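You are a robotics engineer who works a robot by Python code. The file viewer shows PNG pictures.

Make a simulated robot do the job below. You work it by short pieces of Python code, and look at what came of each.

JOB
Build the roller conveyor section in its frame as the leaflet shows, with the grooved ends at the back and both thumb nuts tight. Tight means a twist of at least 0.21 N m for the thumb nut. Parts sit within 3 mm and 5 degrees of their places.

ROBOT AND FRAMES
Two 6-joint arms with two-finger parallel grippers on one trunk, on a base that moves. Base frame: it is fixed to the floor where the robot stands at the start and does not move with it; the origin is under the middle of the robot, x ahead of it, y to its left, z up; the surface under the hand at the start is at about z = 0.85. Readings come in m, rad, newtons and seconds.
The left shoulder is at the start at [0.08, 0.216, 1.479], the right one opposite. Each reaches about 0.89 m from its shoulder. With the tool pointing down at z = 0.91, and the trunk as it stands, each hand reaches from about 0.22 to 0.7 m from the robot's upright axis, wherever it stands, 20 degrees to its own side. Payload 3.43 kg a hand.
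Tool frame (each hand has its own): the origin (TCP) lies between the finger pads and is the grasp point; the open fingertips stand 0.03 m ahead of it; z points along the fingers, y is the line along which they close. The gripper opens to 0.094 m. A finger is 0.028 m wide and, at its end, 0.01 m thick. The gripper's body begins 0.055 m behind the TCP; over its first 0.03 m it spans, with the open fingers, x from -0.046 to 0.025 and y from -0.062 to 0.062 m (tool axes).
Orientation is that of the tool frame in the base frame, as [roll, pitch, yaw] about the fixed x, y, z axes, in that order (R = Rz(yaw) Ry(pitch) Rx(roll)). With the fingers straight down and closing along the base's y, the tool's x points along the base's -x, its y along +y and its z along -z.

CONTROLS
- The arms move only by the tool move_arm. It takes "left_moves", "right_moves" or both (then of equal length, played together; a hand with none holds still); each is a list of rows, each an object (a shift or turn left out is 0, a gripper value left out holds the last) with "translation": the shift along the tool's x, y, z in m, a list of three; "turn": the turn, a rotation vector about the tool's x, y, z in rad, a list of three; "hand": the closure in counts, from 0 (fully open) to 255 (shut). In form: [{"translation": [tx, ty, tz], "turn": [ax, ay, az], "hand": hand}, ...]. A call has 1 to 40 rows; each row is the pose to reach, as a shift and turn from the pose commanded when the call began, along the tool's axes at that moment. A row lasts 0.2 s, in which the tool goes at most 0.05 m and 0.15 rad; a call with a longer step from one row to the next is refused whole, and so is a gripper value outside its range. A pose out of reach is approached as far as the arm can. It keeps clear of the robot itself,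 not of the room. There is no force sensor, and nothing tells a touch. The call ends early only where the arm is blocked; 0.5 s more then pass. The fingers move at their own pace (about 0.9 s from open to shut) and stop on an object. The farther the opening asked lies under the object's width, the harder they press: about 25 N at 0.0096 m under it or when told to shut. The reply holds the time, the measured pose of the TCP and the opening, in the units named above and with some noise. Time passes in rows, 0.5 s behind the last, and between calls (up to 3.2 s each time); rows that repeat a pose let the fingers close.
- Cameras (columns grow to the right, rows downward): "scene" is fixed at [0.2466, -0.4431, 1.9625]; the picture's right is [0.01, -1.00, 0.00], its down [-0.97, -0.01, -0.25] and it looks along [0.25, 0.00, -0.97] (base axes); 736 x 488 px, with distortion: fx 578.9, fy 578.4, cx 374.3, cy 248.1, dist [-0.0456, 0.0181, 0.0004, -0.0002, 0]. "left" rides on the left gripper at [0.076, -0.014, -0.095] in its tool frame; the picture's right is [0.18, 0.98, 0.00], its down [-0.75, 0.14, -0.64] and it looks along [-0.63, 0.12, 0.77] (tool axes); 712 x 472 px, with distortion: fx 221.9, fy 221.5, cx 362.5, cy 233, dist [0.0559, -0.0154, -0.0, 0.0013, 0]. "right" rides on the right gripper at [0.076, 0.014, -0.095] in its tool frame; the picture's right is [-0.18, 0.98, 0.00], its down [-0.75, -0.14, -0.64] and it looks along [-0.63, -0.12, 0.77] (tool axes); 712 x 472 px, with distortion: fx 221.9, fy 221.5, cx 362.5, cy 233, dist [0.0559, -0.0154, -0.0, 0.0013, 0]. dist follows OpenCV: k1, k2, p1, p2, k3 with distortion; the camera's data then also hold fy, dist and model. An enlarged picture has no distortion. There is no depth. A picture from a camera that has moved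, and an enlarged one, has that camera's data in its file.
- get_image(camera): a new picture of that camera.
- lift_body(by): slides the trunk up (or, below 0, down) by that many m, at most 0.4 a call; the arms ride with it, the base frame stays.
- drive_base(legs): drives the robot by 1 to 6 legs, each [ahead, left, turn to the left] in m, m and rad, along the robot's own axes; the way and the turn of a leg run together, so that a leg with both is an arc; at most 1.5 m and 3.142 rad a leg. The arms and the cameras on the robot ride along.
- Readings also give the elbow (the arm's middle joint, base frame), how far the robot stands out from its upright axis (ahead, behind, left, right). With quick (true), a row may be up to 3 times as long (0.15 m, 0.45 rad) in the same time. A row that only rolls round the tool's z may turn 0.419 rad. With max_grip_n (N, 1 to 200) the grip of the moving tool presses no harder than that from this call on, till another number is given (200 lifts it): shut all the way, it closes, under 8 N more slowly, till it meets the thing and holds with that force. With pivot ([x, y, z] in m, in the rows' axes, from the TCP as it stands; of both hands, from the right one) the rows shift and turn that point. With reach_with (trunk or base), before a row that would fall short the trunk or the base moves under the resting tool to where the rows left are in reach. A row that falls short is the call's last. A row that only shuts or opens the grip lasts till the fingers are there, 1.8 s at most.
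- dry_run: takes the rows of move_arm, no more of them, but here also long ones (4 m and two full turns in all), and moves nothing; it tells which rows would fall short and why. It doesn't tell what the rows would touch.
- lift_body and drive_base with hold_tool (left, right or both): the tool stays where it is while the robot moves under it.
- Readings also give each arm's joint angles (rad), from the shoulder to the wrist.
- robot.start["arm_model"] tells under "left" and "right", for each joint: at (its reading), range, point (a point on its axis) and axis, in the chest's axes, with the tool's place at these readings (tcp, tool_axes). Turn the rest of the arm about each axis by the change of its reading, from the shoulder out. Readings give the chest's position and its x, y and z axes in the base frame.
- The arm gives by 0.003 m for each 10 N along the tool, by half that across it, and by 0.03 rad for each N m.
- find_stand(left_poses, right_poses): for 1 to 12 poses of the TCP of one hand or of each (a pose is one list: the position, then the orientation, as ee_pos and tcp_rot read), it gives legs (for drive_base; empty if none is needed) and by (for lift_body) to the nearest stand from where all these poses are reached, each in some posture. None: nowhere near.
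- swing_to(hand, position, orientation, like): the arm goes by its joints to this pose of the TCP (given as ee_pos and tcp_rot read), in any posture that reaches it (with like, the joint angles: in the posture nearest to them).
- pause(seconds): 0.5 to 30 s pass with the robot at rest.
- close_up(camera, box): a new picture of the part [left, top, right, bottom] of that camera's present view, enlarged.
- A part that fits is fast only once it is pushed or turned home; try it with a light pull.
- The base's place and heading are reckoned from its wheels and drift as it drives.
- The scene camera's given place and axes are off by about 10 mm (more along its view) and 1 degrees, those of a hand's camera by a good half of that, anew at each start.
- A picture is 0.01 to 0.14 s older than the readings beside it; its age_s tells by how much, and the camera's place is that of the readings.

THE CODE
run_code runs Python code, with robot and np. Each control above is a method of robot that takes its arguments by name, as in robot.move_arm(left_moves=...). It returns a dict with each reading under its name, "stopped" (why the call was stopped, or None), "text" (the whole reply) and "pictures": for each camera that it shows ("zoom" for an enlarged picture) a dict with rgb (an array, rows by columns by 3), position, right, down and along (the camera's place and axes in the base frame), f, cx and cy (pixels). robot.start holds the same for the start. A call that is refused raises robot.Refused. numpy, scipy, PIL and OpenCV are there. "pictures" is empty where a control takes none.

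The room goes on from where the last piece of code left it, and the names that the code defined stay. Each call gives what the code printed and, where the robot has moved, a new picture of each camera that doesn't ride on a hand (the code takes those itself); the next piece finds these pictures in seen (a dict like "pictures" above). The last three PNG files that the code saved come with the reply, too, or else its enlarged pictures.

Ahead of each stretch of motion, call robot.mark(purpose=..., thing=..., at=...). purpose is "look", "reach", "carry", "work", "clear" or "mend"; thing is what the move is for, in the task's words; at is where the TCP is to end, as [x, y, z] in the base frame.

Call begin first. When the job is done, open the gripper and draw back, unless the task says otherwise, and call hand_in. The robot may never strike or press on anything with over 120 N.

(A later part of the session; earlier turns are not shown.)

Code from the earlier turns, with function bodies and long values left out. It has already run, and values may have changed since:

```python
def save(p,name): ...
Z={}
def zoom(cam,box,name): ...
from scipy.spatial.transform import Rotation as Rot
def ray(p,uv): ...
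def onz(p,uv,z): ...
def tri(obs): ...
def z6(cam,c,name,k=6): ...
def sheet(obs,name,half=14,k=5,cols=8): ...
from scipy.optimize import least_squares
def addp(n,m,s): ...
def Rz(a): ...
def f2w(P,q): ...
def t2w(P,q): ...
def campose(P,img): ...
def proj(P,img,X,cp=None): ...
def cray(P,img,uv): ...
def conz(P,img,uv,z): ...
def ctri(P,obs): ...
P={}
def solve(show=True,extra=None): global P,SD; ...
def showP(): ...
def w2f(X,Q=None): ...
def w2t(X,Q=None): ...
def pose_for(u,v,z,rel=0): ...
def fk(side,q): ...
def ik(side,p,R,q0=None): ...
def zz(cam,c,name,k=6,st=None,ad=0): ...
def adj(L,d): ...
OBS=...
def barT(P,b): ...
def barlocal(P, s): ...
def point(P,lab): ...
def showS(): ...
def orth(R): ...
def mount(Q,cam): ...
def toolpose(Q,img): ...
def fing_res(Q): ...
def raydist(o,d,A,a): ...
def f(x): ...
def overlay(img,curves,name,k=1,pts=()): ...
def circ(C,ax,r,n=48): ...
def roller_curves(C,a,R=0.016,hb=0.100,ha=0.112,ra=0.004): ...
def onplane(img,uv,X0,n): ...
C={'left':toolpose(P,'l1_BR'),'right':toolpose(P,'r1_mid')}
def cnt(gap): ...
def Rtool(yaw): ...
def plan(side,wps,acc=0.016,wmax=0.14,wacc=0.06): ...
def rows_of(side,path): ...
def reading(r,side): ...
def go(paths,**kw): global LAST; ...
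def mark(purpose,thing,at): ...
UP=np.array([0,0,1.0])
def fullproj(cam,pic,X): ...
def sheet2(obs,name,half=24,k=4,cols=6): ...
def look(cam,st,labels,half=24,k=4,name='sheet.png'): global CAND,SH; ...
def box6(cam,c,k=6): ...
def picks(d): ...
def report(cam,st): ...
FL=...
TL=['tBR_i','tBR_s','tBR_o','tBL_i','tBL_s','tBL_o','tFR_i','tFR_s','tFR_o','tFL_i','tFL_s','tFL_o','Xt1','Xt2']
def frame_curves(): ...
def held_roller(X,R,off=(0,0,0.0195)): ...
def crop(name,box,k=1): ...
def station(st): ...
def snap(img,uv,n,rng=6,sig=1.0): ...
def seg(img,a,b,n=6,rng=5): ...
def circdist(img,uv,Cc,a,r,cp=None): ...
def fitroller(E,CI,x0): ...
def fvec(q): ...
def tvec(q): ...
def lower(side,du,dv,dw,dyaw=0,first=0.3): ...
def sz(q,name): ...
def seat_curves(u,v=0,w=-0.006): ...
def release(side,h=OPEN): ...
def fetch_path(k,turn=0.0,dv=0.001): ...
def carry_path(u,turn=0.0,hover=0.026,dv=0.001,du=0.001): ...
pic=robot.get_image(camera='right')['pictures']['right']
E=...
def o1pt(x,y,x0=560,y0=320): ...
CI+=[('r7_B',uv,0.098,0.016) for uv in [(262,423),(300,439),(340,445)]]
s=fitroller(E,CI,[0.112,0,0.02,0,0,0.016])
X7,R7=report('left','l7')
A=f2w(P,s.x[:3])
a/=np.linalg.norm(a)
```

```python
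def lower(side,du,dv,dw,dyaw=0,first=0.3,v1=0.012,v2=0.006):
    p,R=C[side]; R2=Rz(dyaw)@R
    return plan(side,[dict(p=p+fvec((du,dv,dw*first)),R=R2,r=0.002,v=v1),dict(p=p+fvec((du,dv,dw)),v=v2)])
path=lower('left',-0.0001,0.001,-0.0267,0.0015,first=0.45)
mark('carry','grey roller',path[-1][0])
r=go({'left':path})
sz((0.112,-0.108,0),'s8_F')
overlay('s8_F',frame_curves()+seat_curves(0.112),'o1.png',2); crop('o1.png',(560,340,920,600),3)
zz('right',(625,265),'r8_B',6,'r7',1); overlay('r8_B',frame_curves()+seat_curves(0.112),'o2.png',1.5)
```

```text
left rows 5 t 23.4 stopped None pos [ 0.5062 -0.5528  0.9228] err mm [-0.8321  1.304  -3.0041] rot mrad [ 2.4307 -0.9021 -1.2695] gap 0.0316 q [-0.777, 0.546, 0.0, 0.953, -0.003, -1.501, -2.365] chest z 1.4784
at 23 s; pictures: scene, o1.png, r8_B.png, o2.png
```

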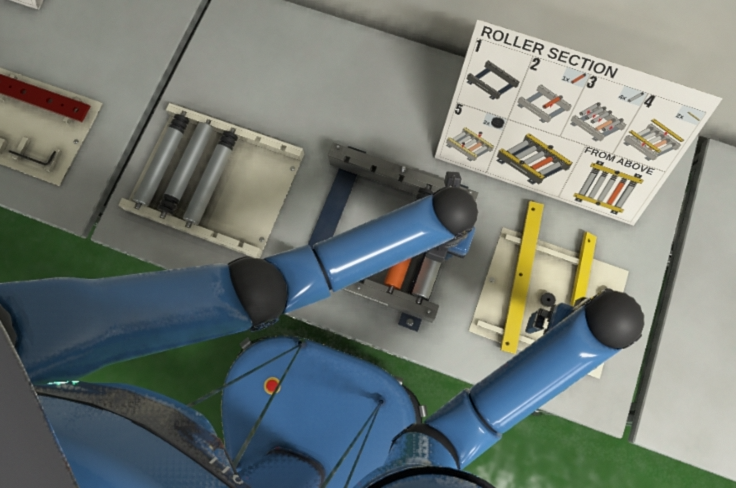

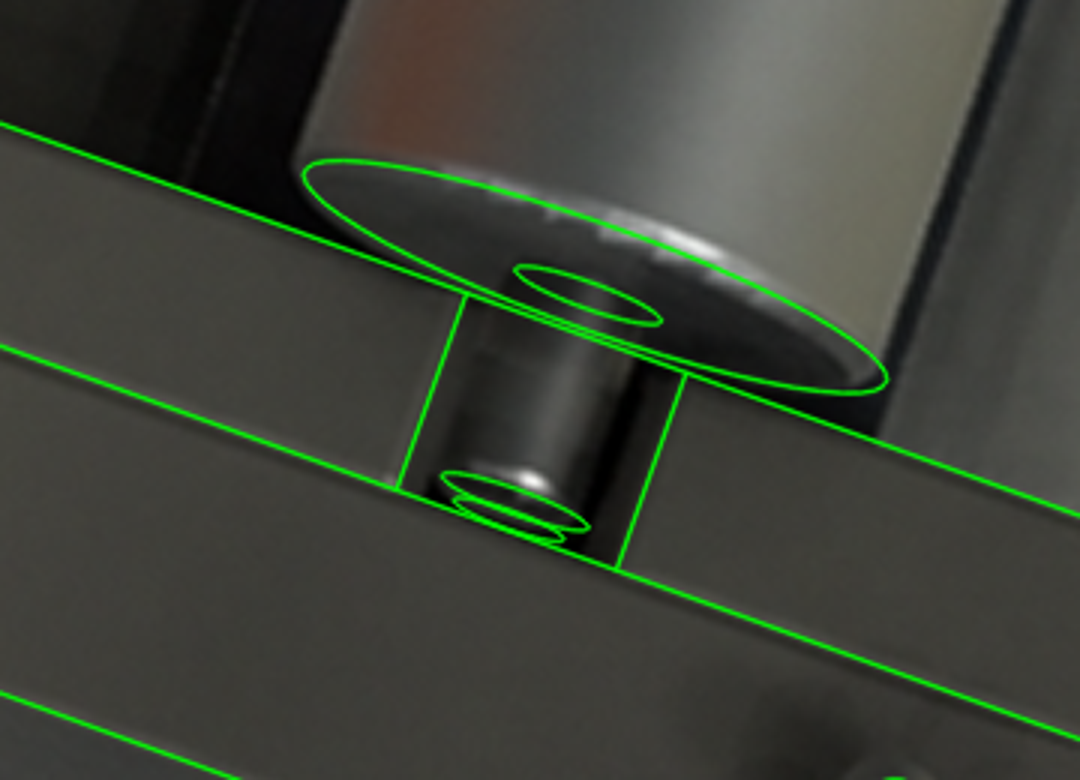

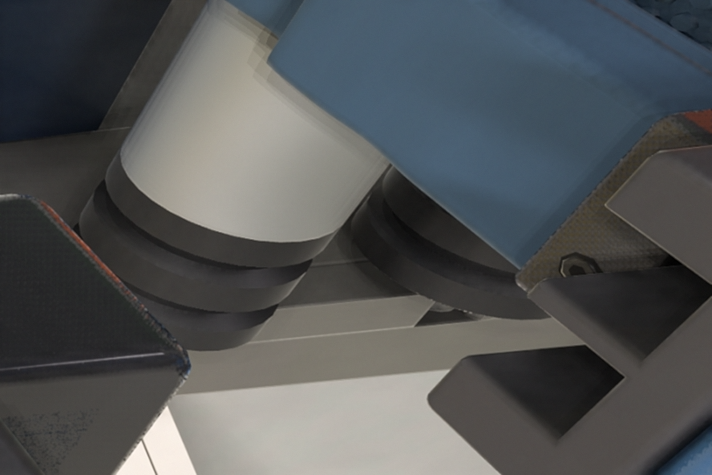

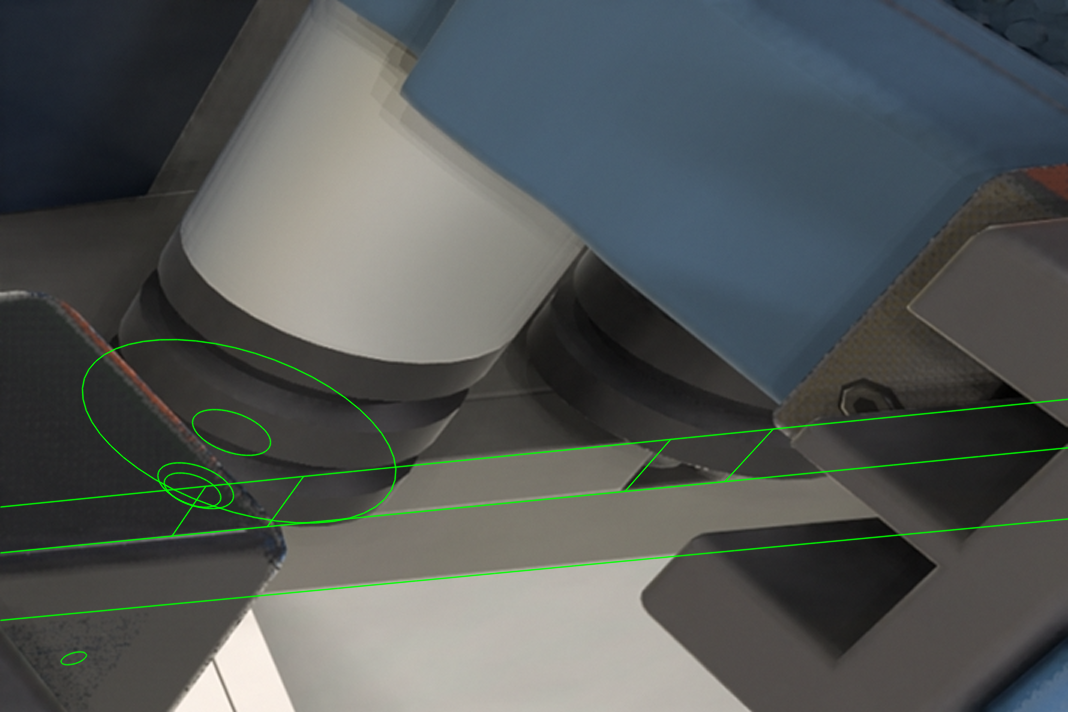

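```python
mark('clear','grey roller',C['left'][0]+UP*0.045)
go({'left':release('left')})
G,path=fetch_path(2,np.pi,dv=0.002)
print(len(path),np.array([np.r_[w2f(p[0]),Rot.from_matrix(p[1]@Rtool(P['fa']).T).as_rotvec()[2]] for p in path])[[0,1,2,3,4,-7,-6,-5,-4,-3,-2,-1]])
t=robot.dry_run(left_moves=rows_of('left',path))['text']; print(t)
if t.startswith('every row'):
    mark('reach','grey roller',G)
    r=go({'left':path+[(G,path[-1][1],255)]})
    save(robot.get_image(camera='left')['pictures']['left'],'left9.png')
```

```text
left rows 1 t 24.2 stopped None pos [ 0.5064 -0.553   0.9223] err mm [-0.6321  1.104  -3.5041] rot mrad [ 4.3057 -1.5979 -1.2695] gap 0.0433 q [-0.777, 0.548, 0.0, 0.948, -0.003, -1.499, -2.365] chest z 1.4783
30 [[ 0.1128  0.0019  0.0246 -3.1399]
 [ 0.1128  0.0019  0.0481 -3.1399]
 [ 0.0943  0.0016  0.0676 -3.1399]
 [ 0.086   0.0014  0.069  -3.0058]
 [ 0.0718  0.0011  0.0697 -2.8677]
 [-0.322  -0.0071  0.0659 -0.2288]
 [-0.332  -0.0073  0.0644 -0.0903]
 [-0.3455 -0.0076  0.06   -0.0003]
 [-0.3602 -0.0079  0.0362 -0.0003]
 [-0.3602 -0.0079  0.0109 -0.0003]
 [-0.3602 -0.0079 -0.0042 -0.0003]
 [-0.3602 -0.0079 -0.0121 -0.0003]]
every row is in reach
left rows 31 t 31.6 stopped None pos [ 0.6628 -0.1098  0.8955] err mm [-0.0348 -2.3781 -1.5452] rot mrad [ 1.4921 -0.5568 -0.8319] gap 0.0313 q [0.253, 0.082, 0.0, 1.545, -0.002, -1.627, -0.258] chest z 1.4783
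at 32 s; pictures: scene, left9.png
```

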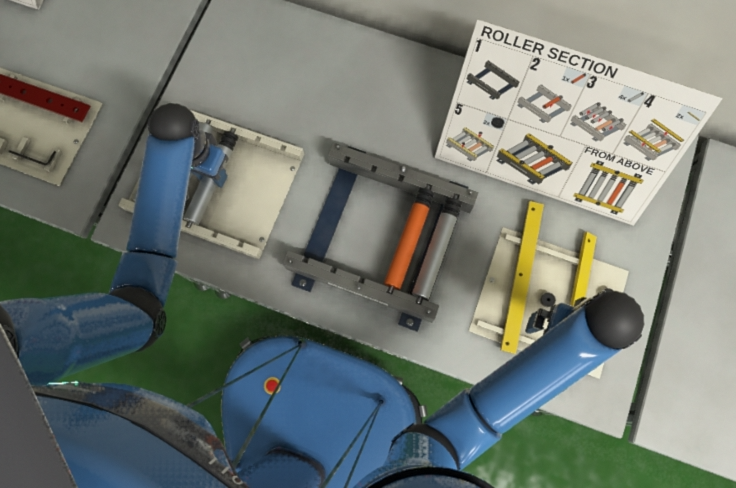

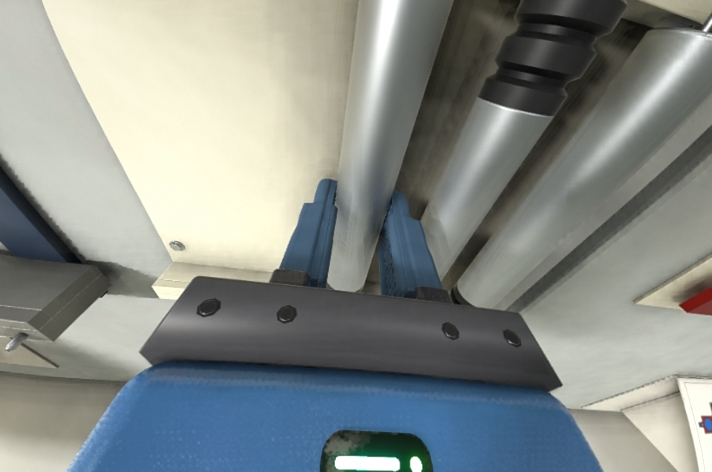

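```python
S,path=carry_path(0.0,0,hover=0.02,dv=0.0015,du=0.001)
mark('carry','grey roller',S)
r=go({'left':path})
look('left','l10',FL+TL+['b1_hF','b1_FL','b1_FR','b1_hM'],half=32,k=3)
sz((0,-0.108,0.014),'s10_F'); zz('left',(390,100),'l10_a',2.4,'l10',1)
```

```text
left rows 14 t 35.0 stopped None pos [ 0.5459 -0.4484  0.9429] err mm [ 0.2806  0.8026 -3.2082] rot mrad [ 1.4922 -0.5566 -1.1454] gap 0.0313 q [-0.604, 0.3, 0.0, 1.4, -0.002, -1.702, 0.6] chest z 1.4783
camera-reading tool minus commanded [-0.563   0.7458 -3.2148] [ 0.0718 -2.5489  0.477 ]
at 35 s; pictures: scene, sheet.png, s10_F.png, l10_a.png
```

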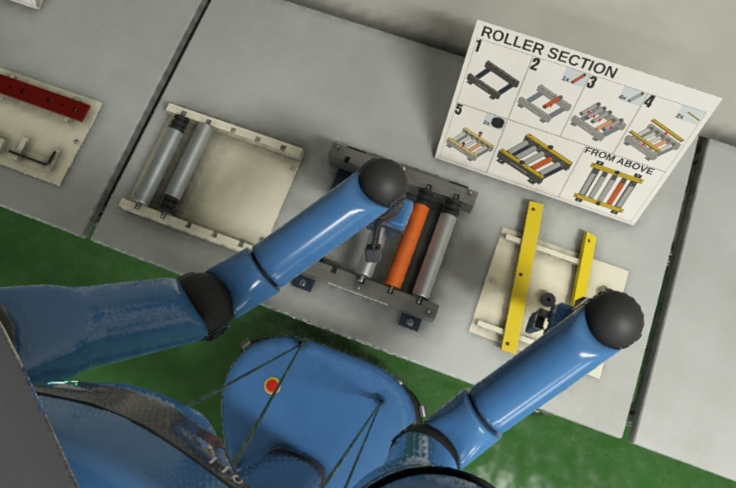

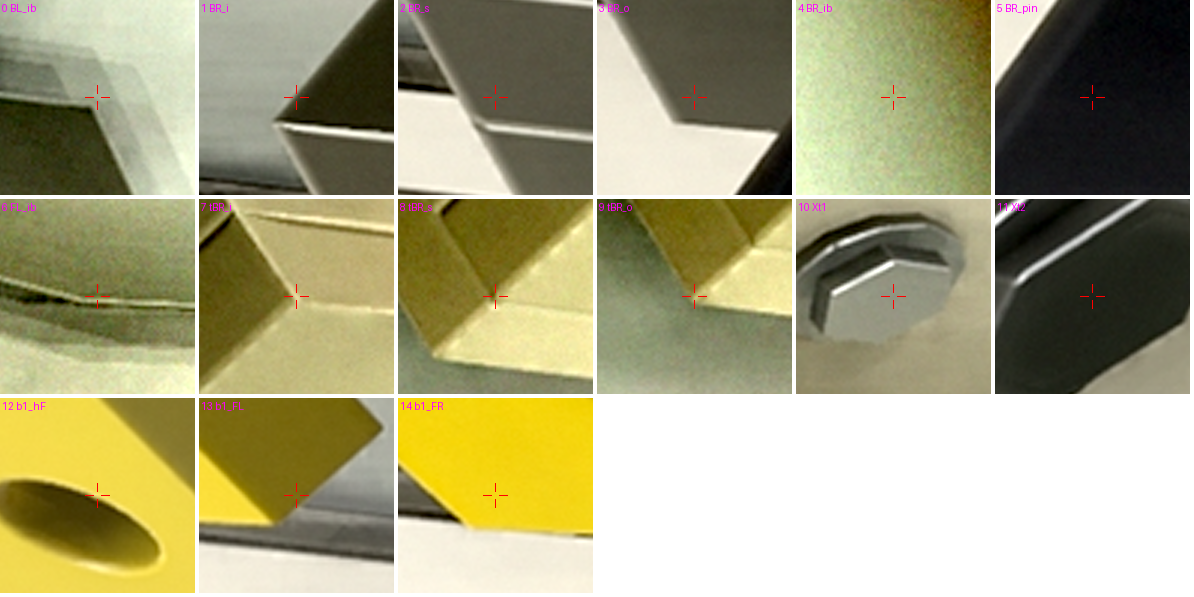

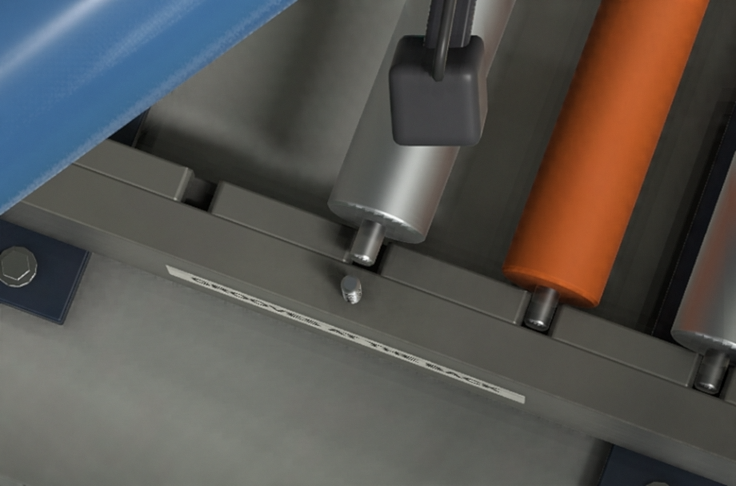

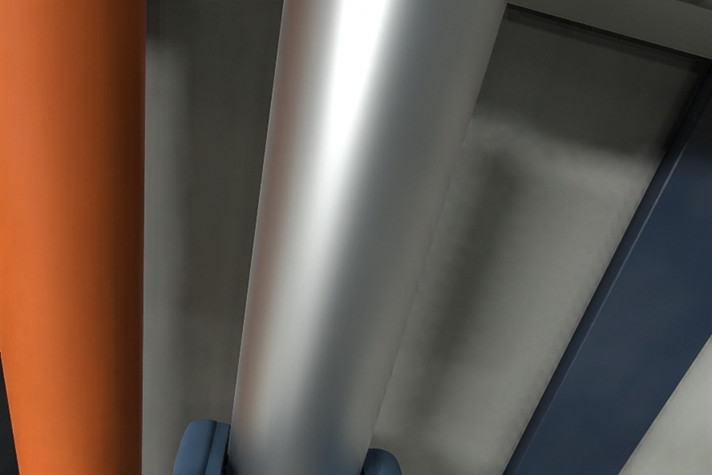

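```python
picks({0:(92,107),1:(273,123),2:(476,122),3:(674,122),7:(298,302),8:(494,301),9:(690,303),10:(881,305),12:(79,527),13:(276,525),14:(469,527)})
solve(False,fing_res); X,R=report('left','l10')
E=seg('l10_a',(284,8),(232,415),8)+seg('l10_a',(505,12),(462,150),5)+seg('l10_a',(440,220),(375,435),5)+seg('s10_F',(378,80),(331,195),5)+seg('s10_F',(456,158),(428,230),4)
CI=[('s10_F',tuple(snap('s10_F',(348,224),(-0.45,0.89),4)),-0.099,0.015),('s10_F',tuple(snap('s10_F',(402,241),(-0.25,0.97),4)),-0.099,0.015),('s10_F',tuple(snap('s10_F',(361,264),(-0.35,0.94),3)),-0.1115,0.003)]
def fitroller(E,CI,x0):
    rays=[cray(P,i,uv) for i,uv in E]; cps={c[0]:campose(P,c[0]) for c in CI}
    def f(x):
        A=f2w(P,x[:3]); a=f2w(P,x[:3]+np.array([x[3],1,x[4]]))-A; a/=np.linalg.norm(a)
        r=[(abs(raydist(o,d,A,a))-0.016)*1000 for o,d in rays]
        r+=[circdist(i,np.array(uv),A+a*h,a,rr,cps[i])*np.linalg.norm(A+a*h-cps[i][0])/Z[i]['f']*1000*0.5 for i,uv,h,rr in CI]
        return np.r_[r,x[4]*30]
    s=least_squares(f,x0[:5],x_scale=0.001,loss='soft_l1',f_scale=0.15); print('u v w yaw pitch',s.x*1000,'res',np.abs(s.fun).max()); return s
s=fitroller(E,CI,[0,0,0.014,0,0])
A=f2w(P,s.x[:3]); print('in hand',(A-X)@R*1000)
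overlay('s10_F',frame_curves()+seat_curves(*s.x[:3]),'o1.png',2); crop('o1.png',(560,320,920,580),3)
```

```text
rms px 0.6065843324231817
   ('s_FR', 'FR_o', (513, 326)) [-0.1358  2.4576]
tool in frame [-0.0767  0.3409 33.0586] in tray [360.1151  10.4262  64.1533] 
 minus commanded [-0.7117  1.2962 -3.8524] [ 1.9384 -1.7418 -0.9978] station [-0.146   0.5584 -0.6299  1.8683  0.8077 -1.4723]
u v w yaw pitch [-0.115  -2.7794 12.1993  0.5167 -0.5989] res 0.4761456053113278
in hand [ 3.1403 -0.0153 20.8563]
at 35 s; pictures: o1.png
```

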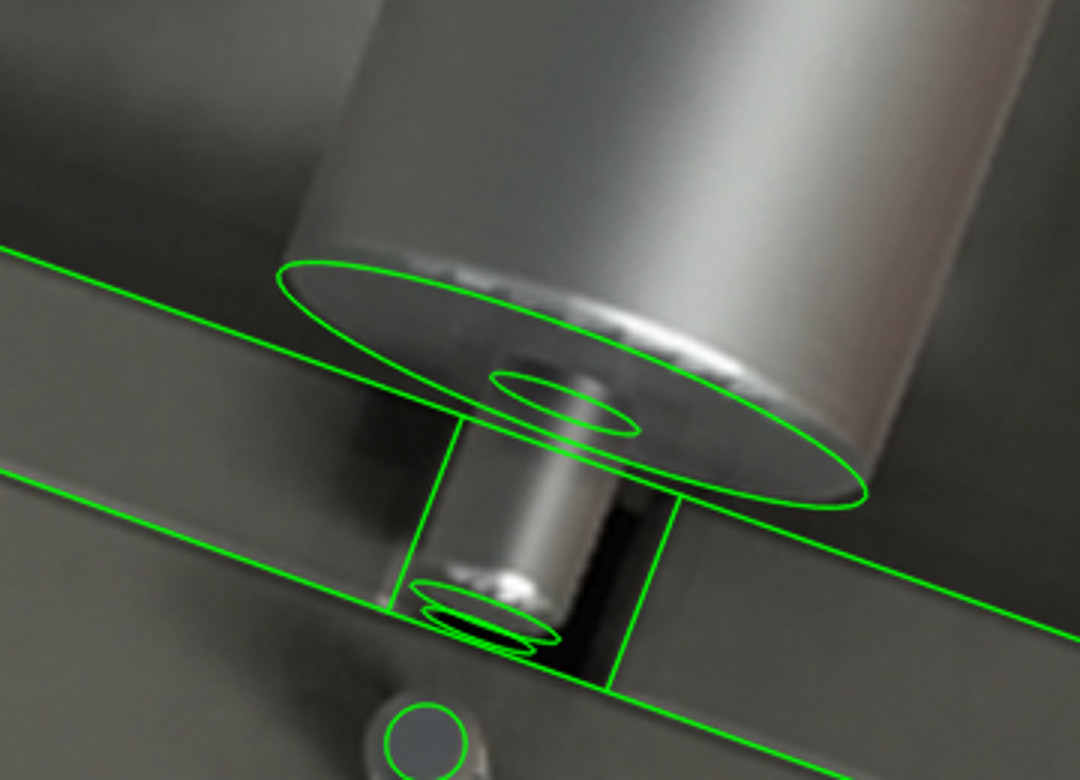

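```python
path=lower('left',0.0001,0.0022,-0.0187,0.0005,first=0.25,v1=0.008)
mark('carry','grey roller',path[-1][0])
r=go({'left':path})
sz((0,-0.108,0),'s11_F')
overlay('s11_F',frame_curves()+seat_curves(0.0),'o1.png',2); crop('o1.png',(560,340,920,600),3)
zz('right',(670,275),'r11_B',5,'r7',1); overlay('r11_B',frame_curves()+seat_curves(0.0),'o2.png',1.5)
```

```text
left rows 4 t 36.2 stopped None pos [ 0.5476 -0.4509  0.9246] err mm [-0.0462 -0.836  -2.8082] rot mrad [ 1.4924 -0.5562 -1.6454] gap 0.0313 q [-0.604, 0.305, 0.0, 1.337, -0.002, -1.644, 0.6] chest z 1.4784
at 36 s; pictures: scene, o1.png, r11_B.png, o2.png
```

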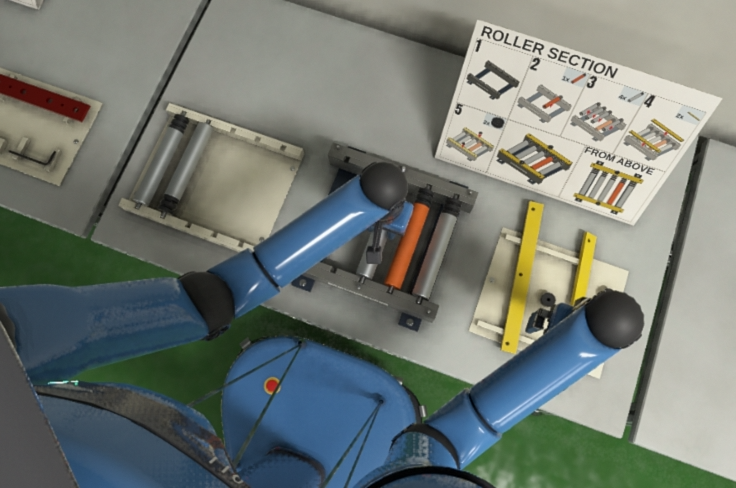

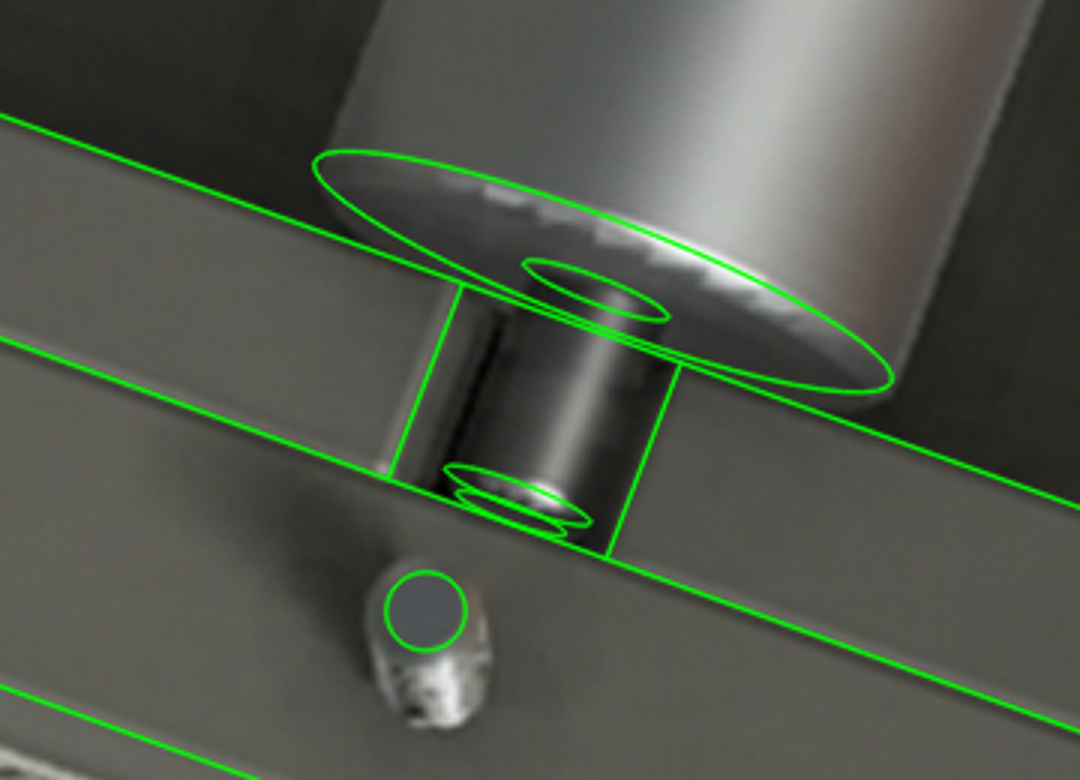

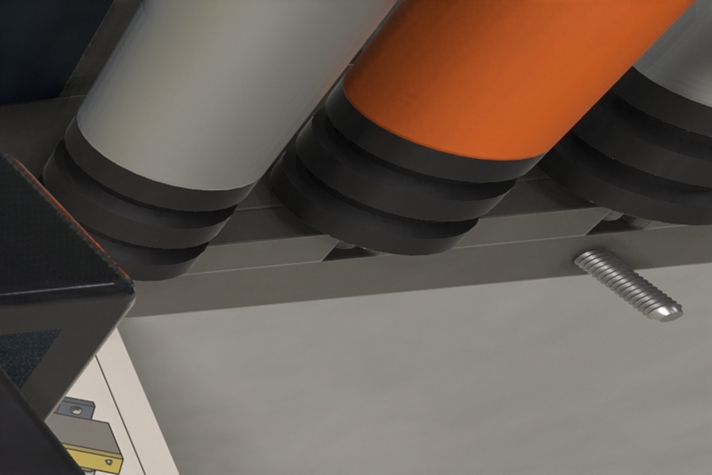

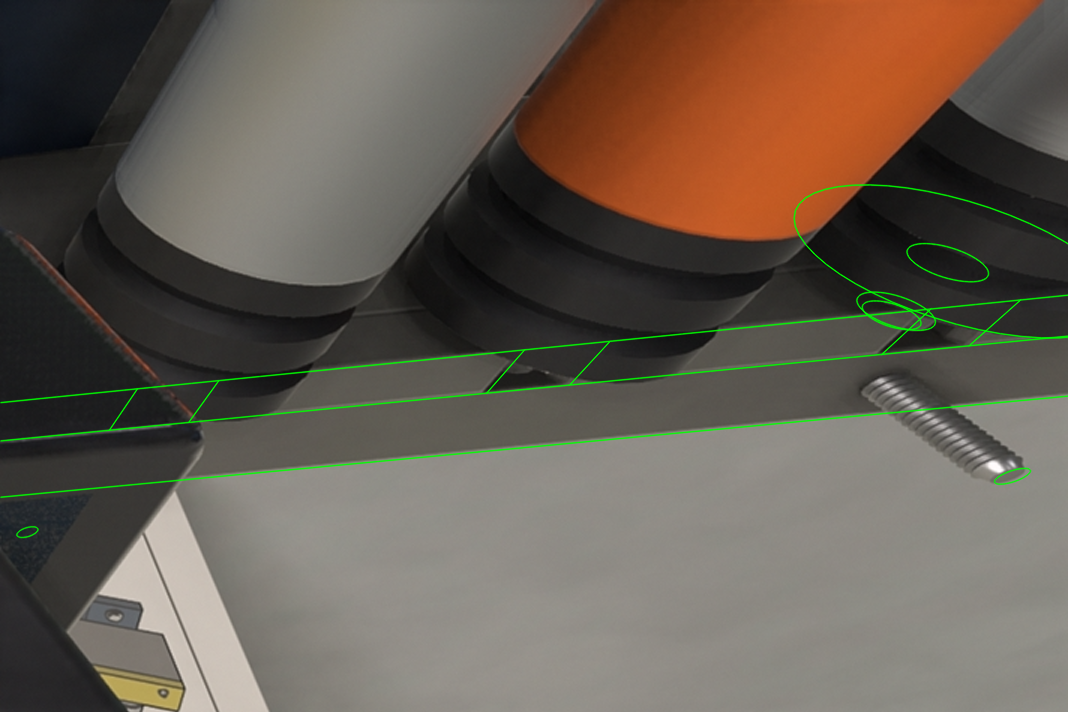

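```python
mark('clear','grey roller',C['left'][0]+UP*0.045)
go({'left':release('left')})
G,path=fetch_path(1,0,dv=0.0005)
mark('reach','grey roller',G)
r=go({'left':path+[(G,path[-1][1],255)]})
save(robot.get_image(camera='left')['pictures']['left'],'left12.png')
S,path=carry_path(-0.056,-np.pi,dv=0.001,du=0.0005)
print(robot.dry_run(left_moves=rows_of('left',path))['text'])
```

```text
left rows 1 t 36.9 stopped None pos [ 0.5478 -0.4512  0.9242] err mm [ 0.1538 -1.136  -3.2082] rot mrad [ 1.4924 -0.5562 -1.6454] gap 0.0433 q [-0.604, 0.307, 0.0, 1.335, -0.002, -1.642, 0.6] chest z 1.4783
left rows 17 t 41.3 stopped None pos [ 0.6828 -0.0548  0.896 ] err mm [ 1.8112 -0.2538 -1.1024] rot mrad [-0.2044  1.1443 -2.6844] gap 0.0316 q [0.394, 0.131, 0.0, 1.484, 0.0, -1.616, -0.398] chest z 1.4783
every row is in reach
at 41 s; pictures: scene, left12.png
```

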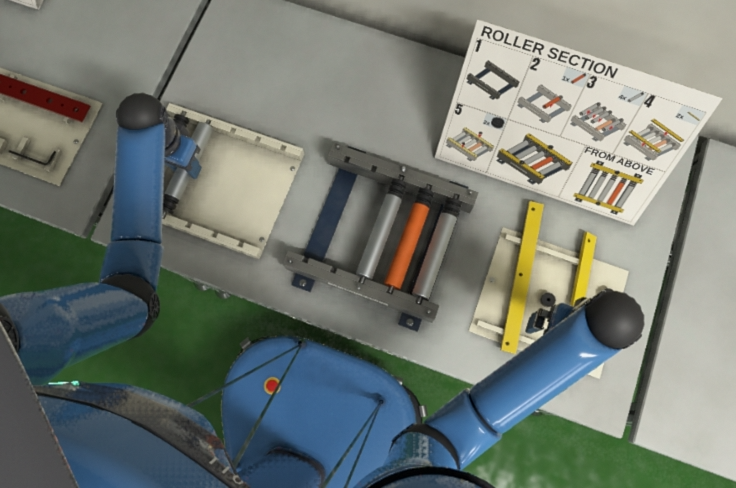

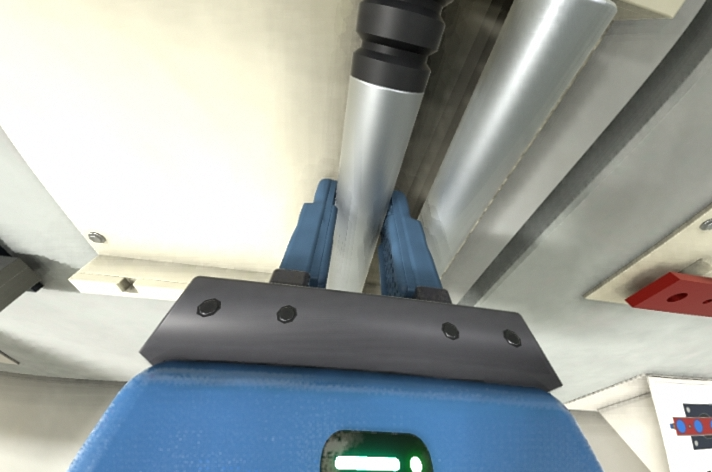

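```python
station('l12'); zz('left',(390,100),'l12_a',2.4,'l12',1)
def inhand_collar(img,guess):
    X,R=toolpose(P,img); E=seg(img,(260,200),(232,415),8)+seg(img,(436,240),(375,440),8)
    rays=[cray(P,i,uv) for i,uv in E]
    qs=[snap(img,uv,(0.25,-0.97),25) for uv in guess]
    def f(x):
        A=X+R@x[:3]; a=R@np.array([1,x[3],x[4]]); a/=np.linalg.norm(a)
        return np.r_[[(abs(raydist(o,d,A,a))-0.016)*1000 for o,d in rays],[circdist(img,q,A+a*0.0662,a,0.016)*0.2 for q in qs],x[4]*30]
    s=least_squares(f,[0,0,0.02,0,0],x_scale=0.001,loss='soft_l1',f_scale=0.15); print(qs,s.x*1000,np.abs(s.fun).max()); return s.x
inhand_collar('l7_a',[(300,203),(350,218),(400,228)])
ih=inhand_collar('l12_a',[(300,185),(350,200),(400,210)])
S,path=carry_path(-0.056,-np.pi,dv=0.001-ih[0],du=0.0008,hover=0.024)
mark('carry','grey roller',S)
r=go({'left':path})
look('left','l13',FL+TL+['b1_hN','b1_NL','b1_NR'],half=32,k=3)
zz('left',(390,100),'l13_a',2.4,'l13',1); sz((-0.056,-0.108,0.018),'s13_F')
```

```text
[array([299.8125, 203.7275]), array([350., 218.]), array([400.0625, 227.7575])] [-4.6099  0.0105 19.2168  1.8074  0.7797] 0.8840827444181034
[array([299.3125, 187.6675]), array([349.625, 201.455]), array([399.625, 211.455])] [ 0.7722 -0.0052 20.4034 -0.5912  0.2094] 0.03198291183104107
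left rows 29 t 47.5 stopped None pos [ 0.5641 -0.3953  0.9472] err mm [ 0.0617  0.909  -2.9971] rot mrad [ 0.205  -1.1442 -2.5224] gap 0.0316 q [-0.497, 0.213, 0.0, 1.539, 0.0, -1.751, -2.648] chest z 1.4783
camera-reading tool minus commanded [-0.3029  0.6942 -2.714 ] [-1.8392 -1.2126 -2.075 ]
at 48 s; pictures: scene, sheet.png, l13_a.png, s13_F.png
```

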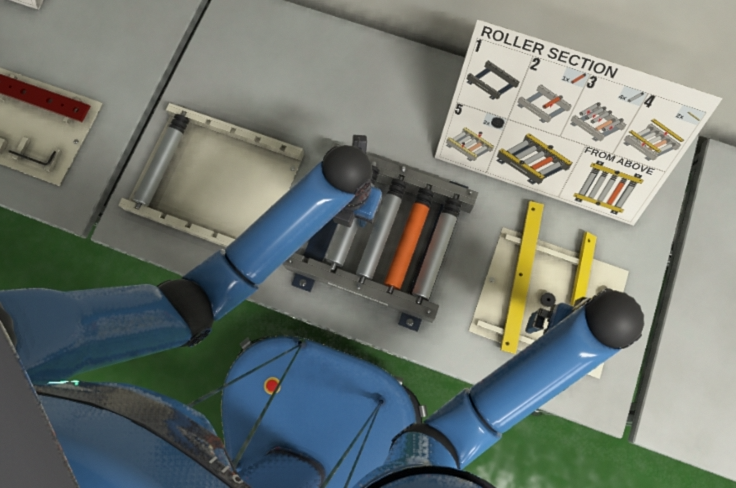

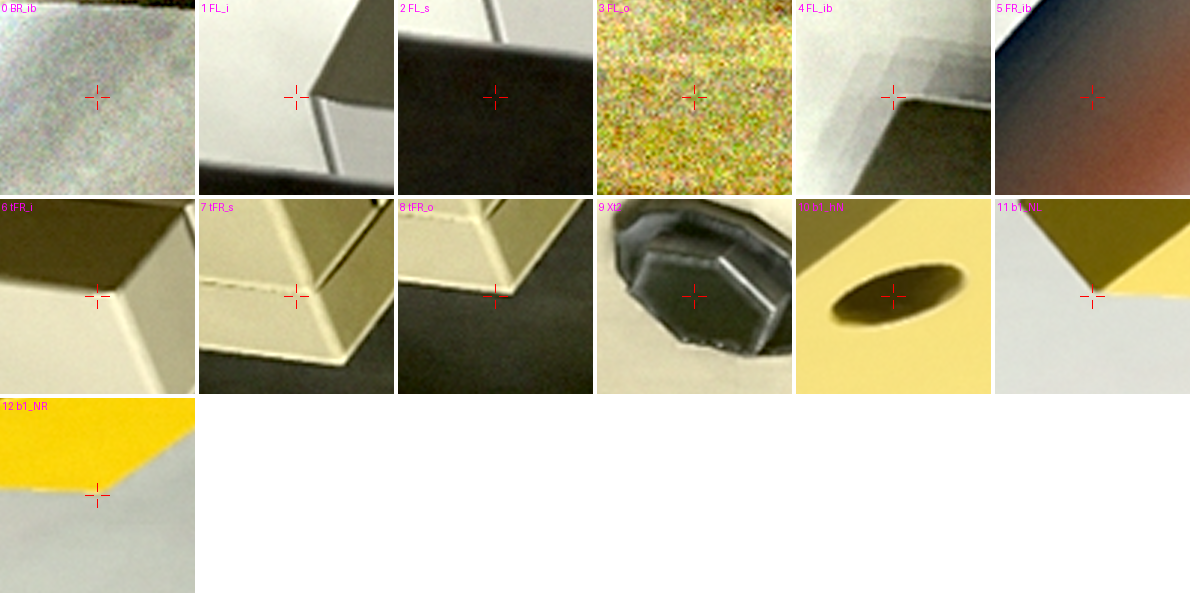

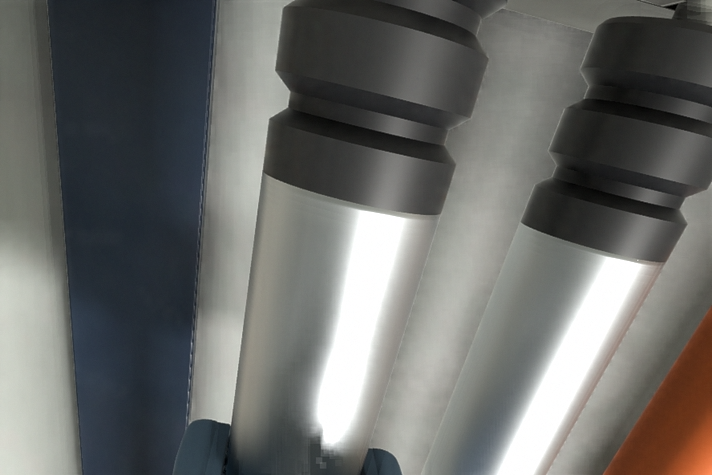

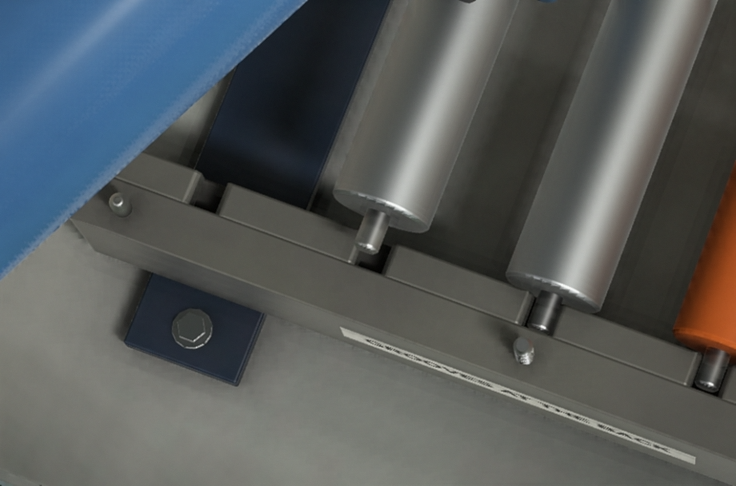

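```python
picks({1:(310,95),4:(899,96),6:(117,291),7:(312,291),8:(513,294),9:(702,303),10:(899,295),11:(1095,293),12:(102,493)})
solve(False,fing_res); X,R=report('left','l13')
E=seg('l13_a',(262,185),(232,415),8)+seg('l13_a',(440,225),(375,440),8)+seg('s13_F',(388,30),(337,182),5)+seg('s13_F',(508,15),(431,218),5)
CI=[('s13_F',tuple(snap('s13_F',(348,208),(-0.45,0.89),3)),-0.099,0.015),('s13_F',tuple(snap('s13_F',(404,231),(-0.25,0.97),3)),-0.099,0.015),('s13_F',tuple(snap('s13_F',(366,252),(-0.35,0.94),3)),-0.1115,0.003)]
CI+=[('l13_a',tuple(snap('l13_a',uv,(0.25,-0.97),8)),0.0662,0.016) for uv in [(300,187),(350,202),(400,212)]]
s=fitroller(E,CI,[-0.056,0.0005,0.018,0,0]); print(s.fun[-7:])
A=f2w(P,s.x[:3]); print('in hand',(A-X)@R*1000)
overlay('s13_F',frame_curves()+seat_curves(*s.x[:3]),'o1.png',2); crop('o1.png',(560,320,920,580),3)
```

```text
rms px 0.6076185077656538
   ('s_FR', 'FR_o', (513, 326)) [-0.1152  2.4862]
tool in frame [-55.9845  -0.077   38.6183] in tray [304.1671   9.9215  69.7615] 
 minus commanded [-0.0826  0.8338 -2.3493] [-1.049  -1.0575 -2.8598] station [ 0.2181  0.1378  0.3621  0.7909  0.1535 -0.7844]
Traceback (most recent call last):
  File "code54", line 5, in <module>
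    CI=[('s13_F',tuple(snap('s13_F',(348,208),(-0.45,0.89),3)),-0.099,0.015),('s13_F',tuple(snap('s13_F',(404,231),(-0.25,0.97),3)),-0.099,0.015),('s13_F',tuple(snap('s13_F',(366,252),(-0.35,0.94),3)),-0.1115,0.003)]
                                                                                                                                                           ~~~~~^^^^^^^^^^^^^^^^^^^^^^^^^^^^^^^^^^^^^^^^
TypeError: 'NoneType' object is not iterable
at 48 s; pictures: none, as the robot has not moved
```

```python
def ci(img,uv,n,rng,h,r):
    q=snap(img,uv,n,rng); return [] if q is None else [(img,tuple(q),h,r)]
CI=ci('s13_F',(348,208),(-0.45,0.89),3,-0.099,0.015)+ci('s13_F',(404,231),(-0.25,0.97),3,-0.099,0.015)
for uv in [(300,187),(350,202),(400,212)]: CI+=ci('l13_a',uv,(0.25,-0.97),8,0.0662,0.016)
s=fitroller(E,CI,[-0.056,0.0005,0.018,0,0]); print(s.fun[-7:])
A=f2w(P,s.x[:3]); print('in hand',(A-X)@R*1000)
overlay('s13_F',frame_curves()+seat_curves(*s.x[:3]),'o1.png',2); crop('o1.png',(560,320,920,580),3)
```

```text
u v w yaw pitch [-55.6684   0.4342  21.708   -0.7588 -16.8516] res 2.2255764032114467
[ 0.0839  0.1757  0.2169  0.3267  0.2634 -0.2365 -0.5055]
in hand [ 0.4891  0.3043 16.9112]
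at 48 s; pictures: o1.png
```

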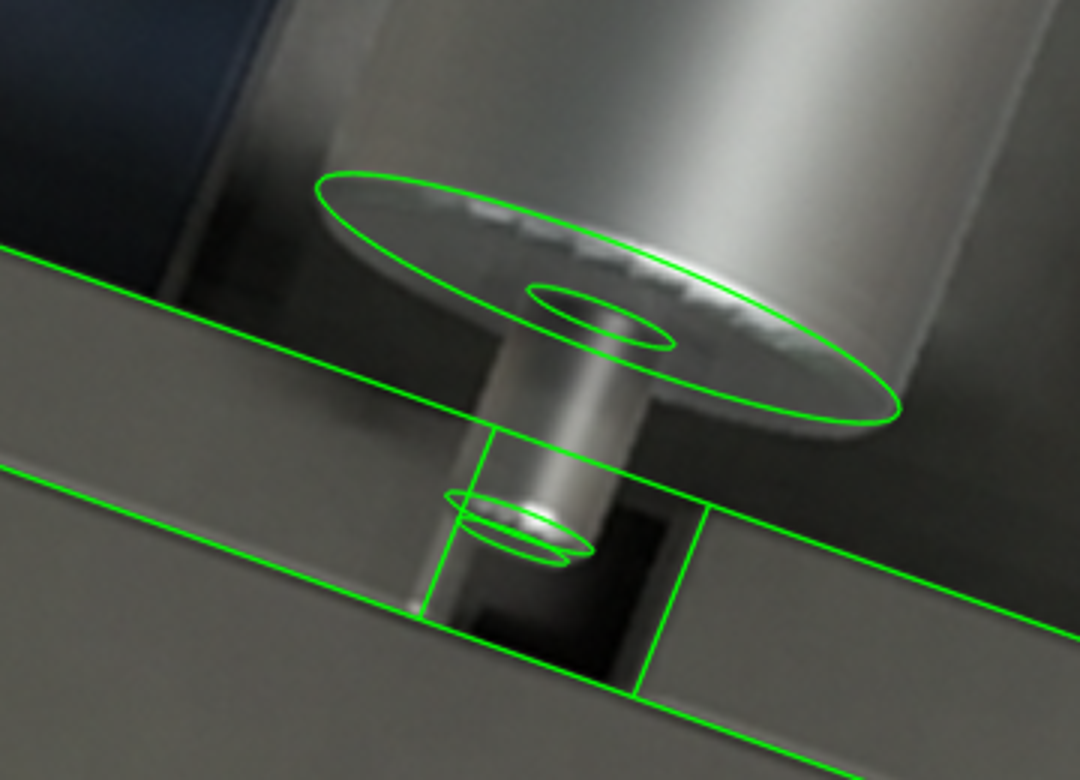

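```python
A=X+R@ih[:3]; a=R@np.array([1,ih[3],ih[4]]); q=w2f(A); d=w2f(A+a)-q; print(q*1000,d*1000)
print([c[1] for c in CI[-3:]])
overlay('s13_F',frame_curves()+held_roller(X,R,ih[:3]),'o1.png',2); crop('o1.png',(560,320,920,580),3)
```

```text
[-55.9749   0.7229  18.216 ] [  2.3354 999.9968   1.1481]
[(np.float64(299.875), np.float64(187.485)), (np.float64(350.125), np.float64(201.515)), (np.float64(398.875), np.float64(216.365))]
at 48 s; pictures: o1.png
```

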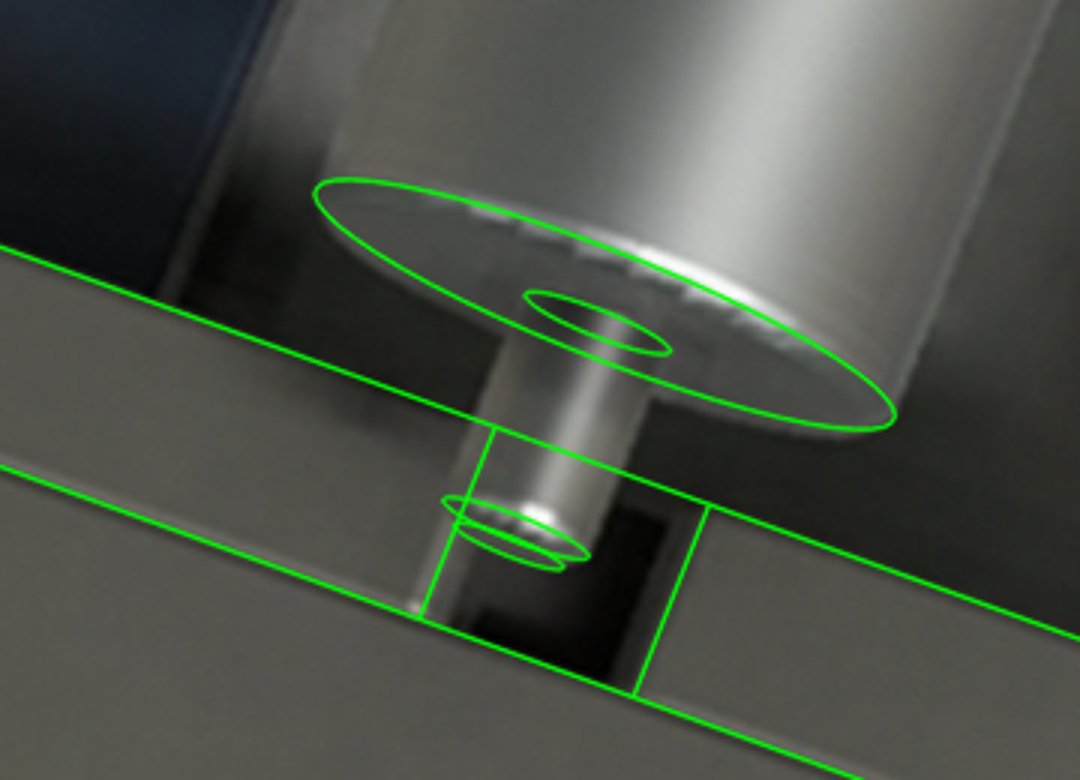

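```python
path=lower('left',-0.0001,-0.0006,-0.0245,0.002,first=0.45)
mark('carry','grey roller',path[-1][0])
r=go({'left':path})
sz((-0.056,-0.108,0),'s14_F')
overlay('s14_F',frame_curves()+seat_curves(-0.056),'o1.png',2); crop('o1.png',(560,340,920,600),3)
zz('left',(480,60),'l14_a',2.2,'l13',1)
```

```text
left rows 4 t 48.5 stopped None pos [ 0.5629 -0.3967  0.9245] err mm [-0.6109 -0.794  -1.1971] rot mrad [ 0.2067 -1.1439 -3.5224] gap 0.0316 q [-0.501, 0.211, 0.0, 1.47, -0.002, -1.679, -2.646] chest z 1.4783
at 49 s; pictures: scene, s14_F.png, o1.png, l14_a.png
```

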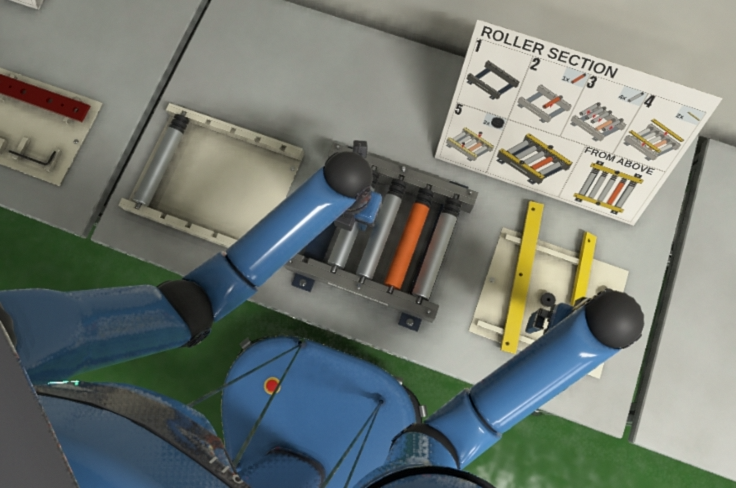

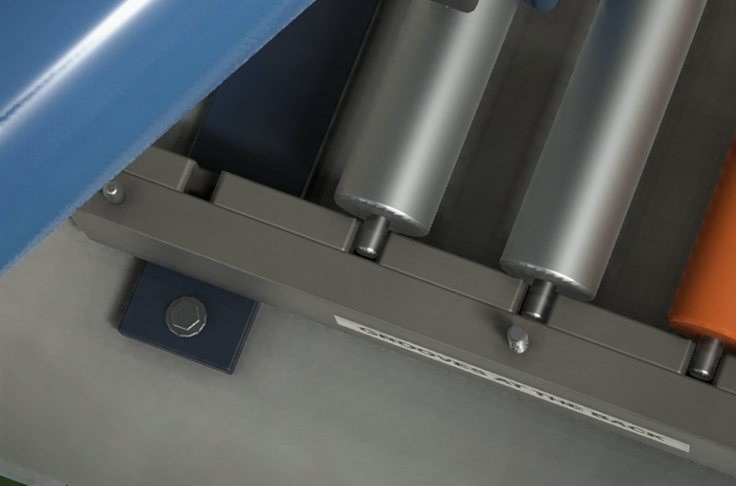

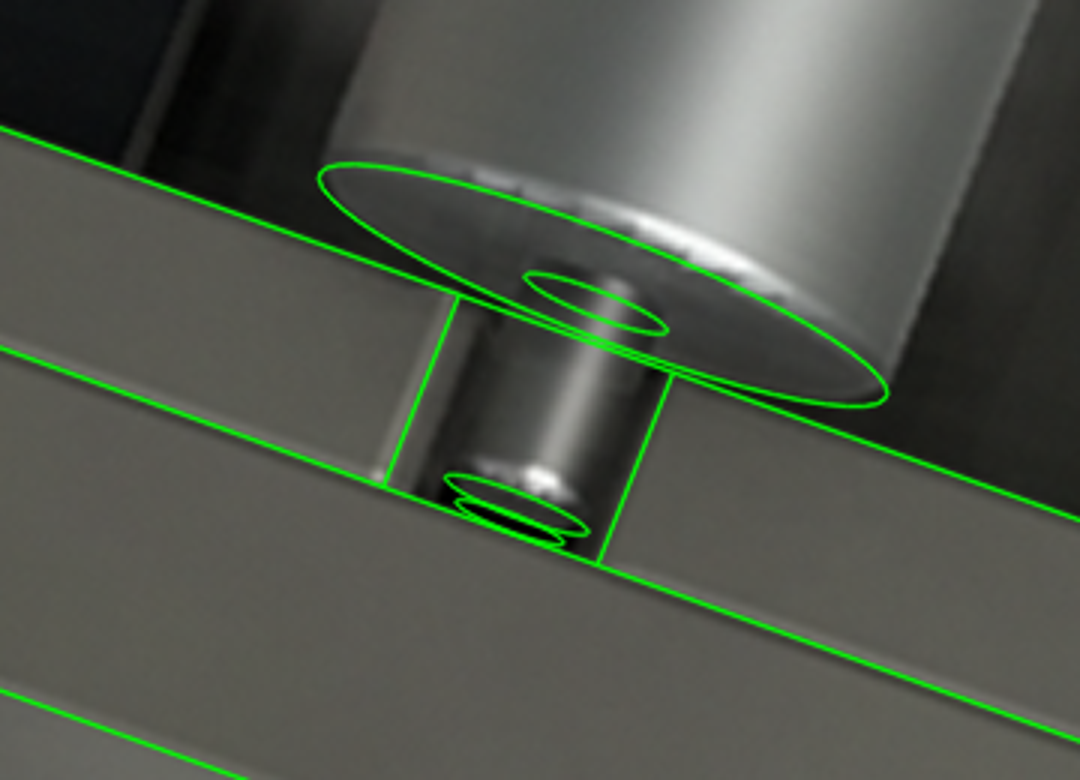

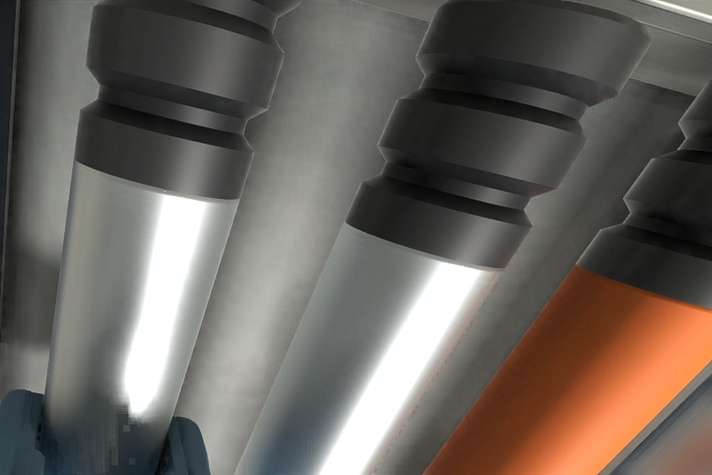

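```python
mark('clear','grey roller',C['left'][0]+UP*0.045)
go({'left':release('left')})
G,path=fetch_path(0,np.pi,dv=0.0)
t=robot.dry_run(left_moves=rows_of('left',path))['text']; print(t)
if t.startswith('every row'):
    mark('reach','grey roller',G)
    r=go({'left':path+[(G,path[-1][1],255)]})
    save(robot.get_image(camera='left')['pictures']['left'],'left15.png')
    sz((0.0,0.108,0),'s15_B')
    cs=frame_curves()
    for k in range(1,5): cs+=seat_curves(0.056*(k-2))
    overlay('s15_B',cs,'o1.png',1.5)
```

```text
left rows 1 t 49.5 stopped None pos [ 0.5635 -0.3967  0.9227] err mm [-0.0109 -0.794  -2.9971] rot mrad [ 0.2061 -1.144  -4.5224] gap 0.0433 q [-0.501, 0.211, 0.0, 1.464, 0.0, -1.676, -2.646] chest z 1.4783
every row is in reach
left rows 31 t 57.0 stopped None pos [ 0.7003 -0.0015  0.8967] err mm [ 0.323   0.4395 -0.3864] rot mrad [ 2.1927  1.3148 -2.8955] gap 0.0314 q [0.515, 0.201, 0.0, 1.393, -0.002, -1.593, -0.522] chest z 1.4783
at 57 s; pictures: scene, left15.png, s15_B.png, o1.png
```

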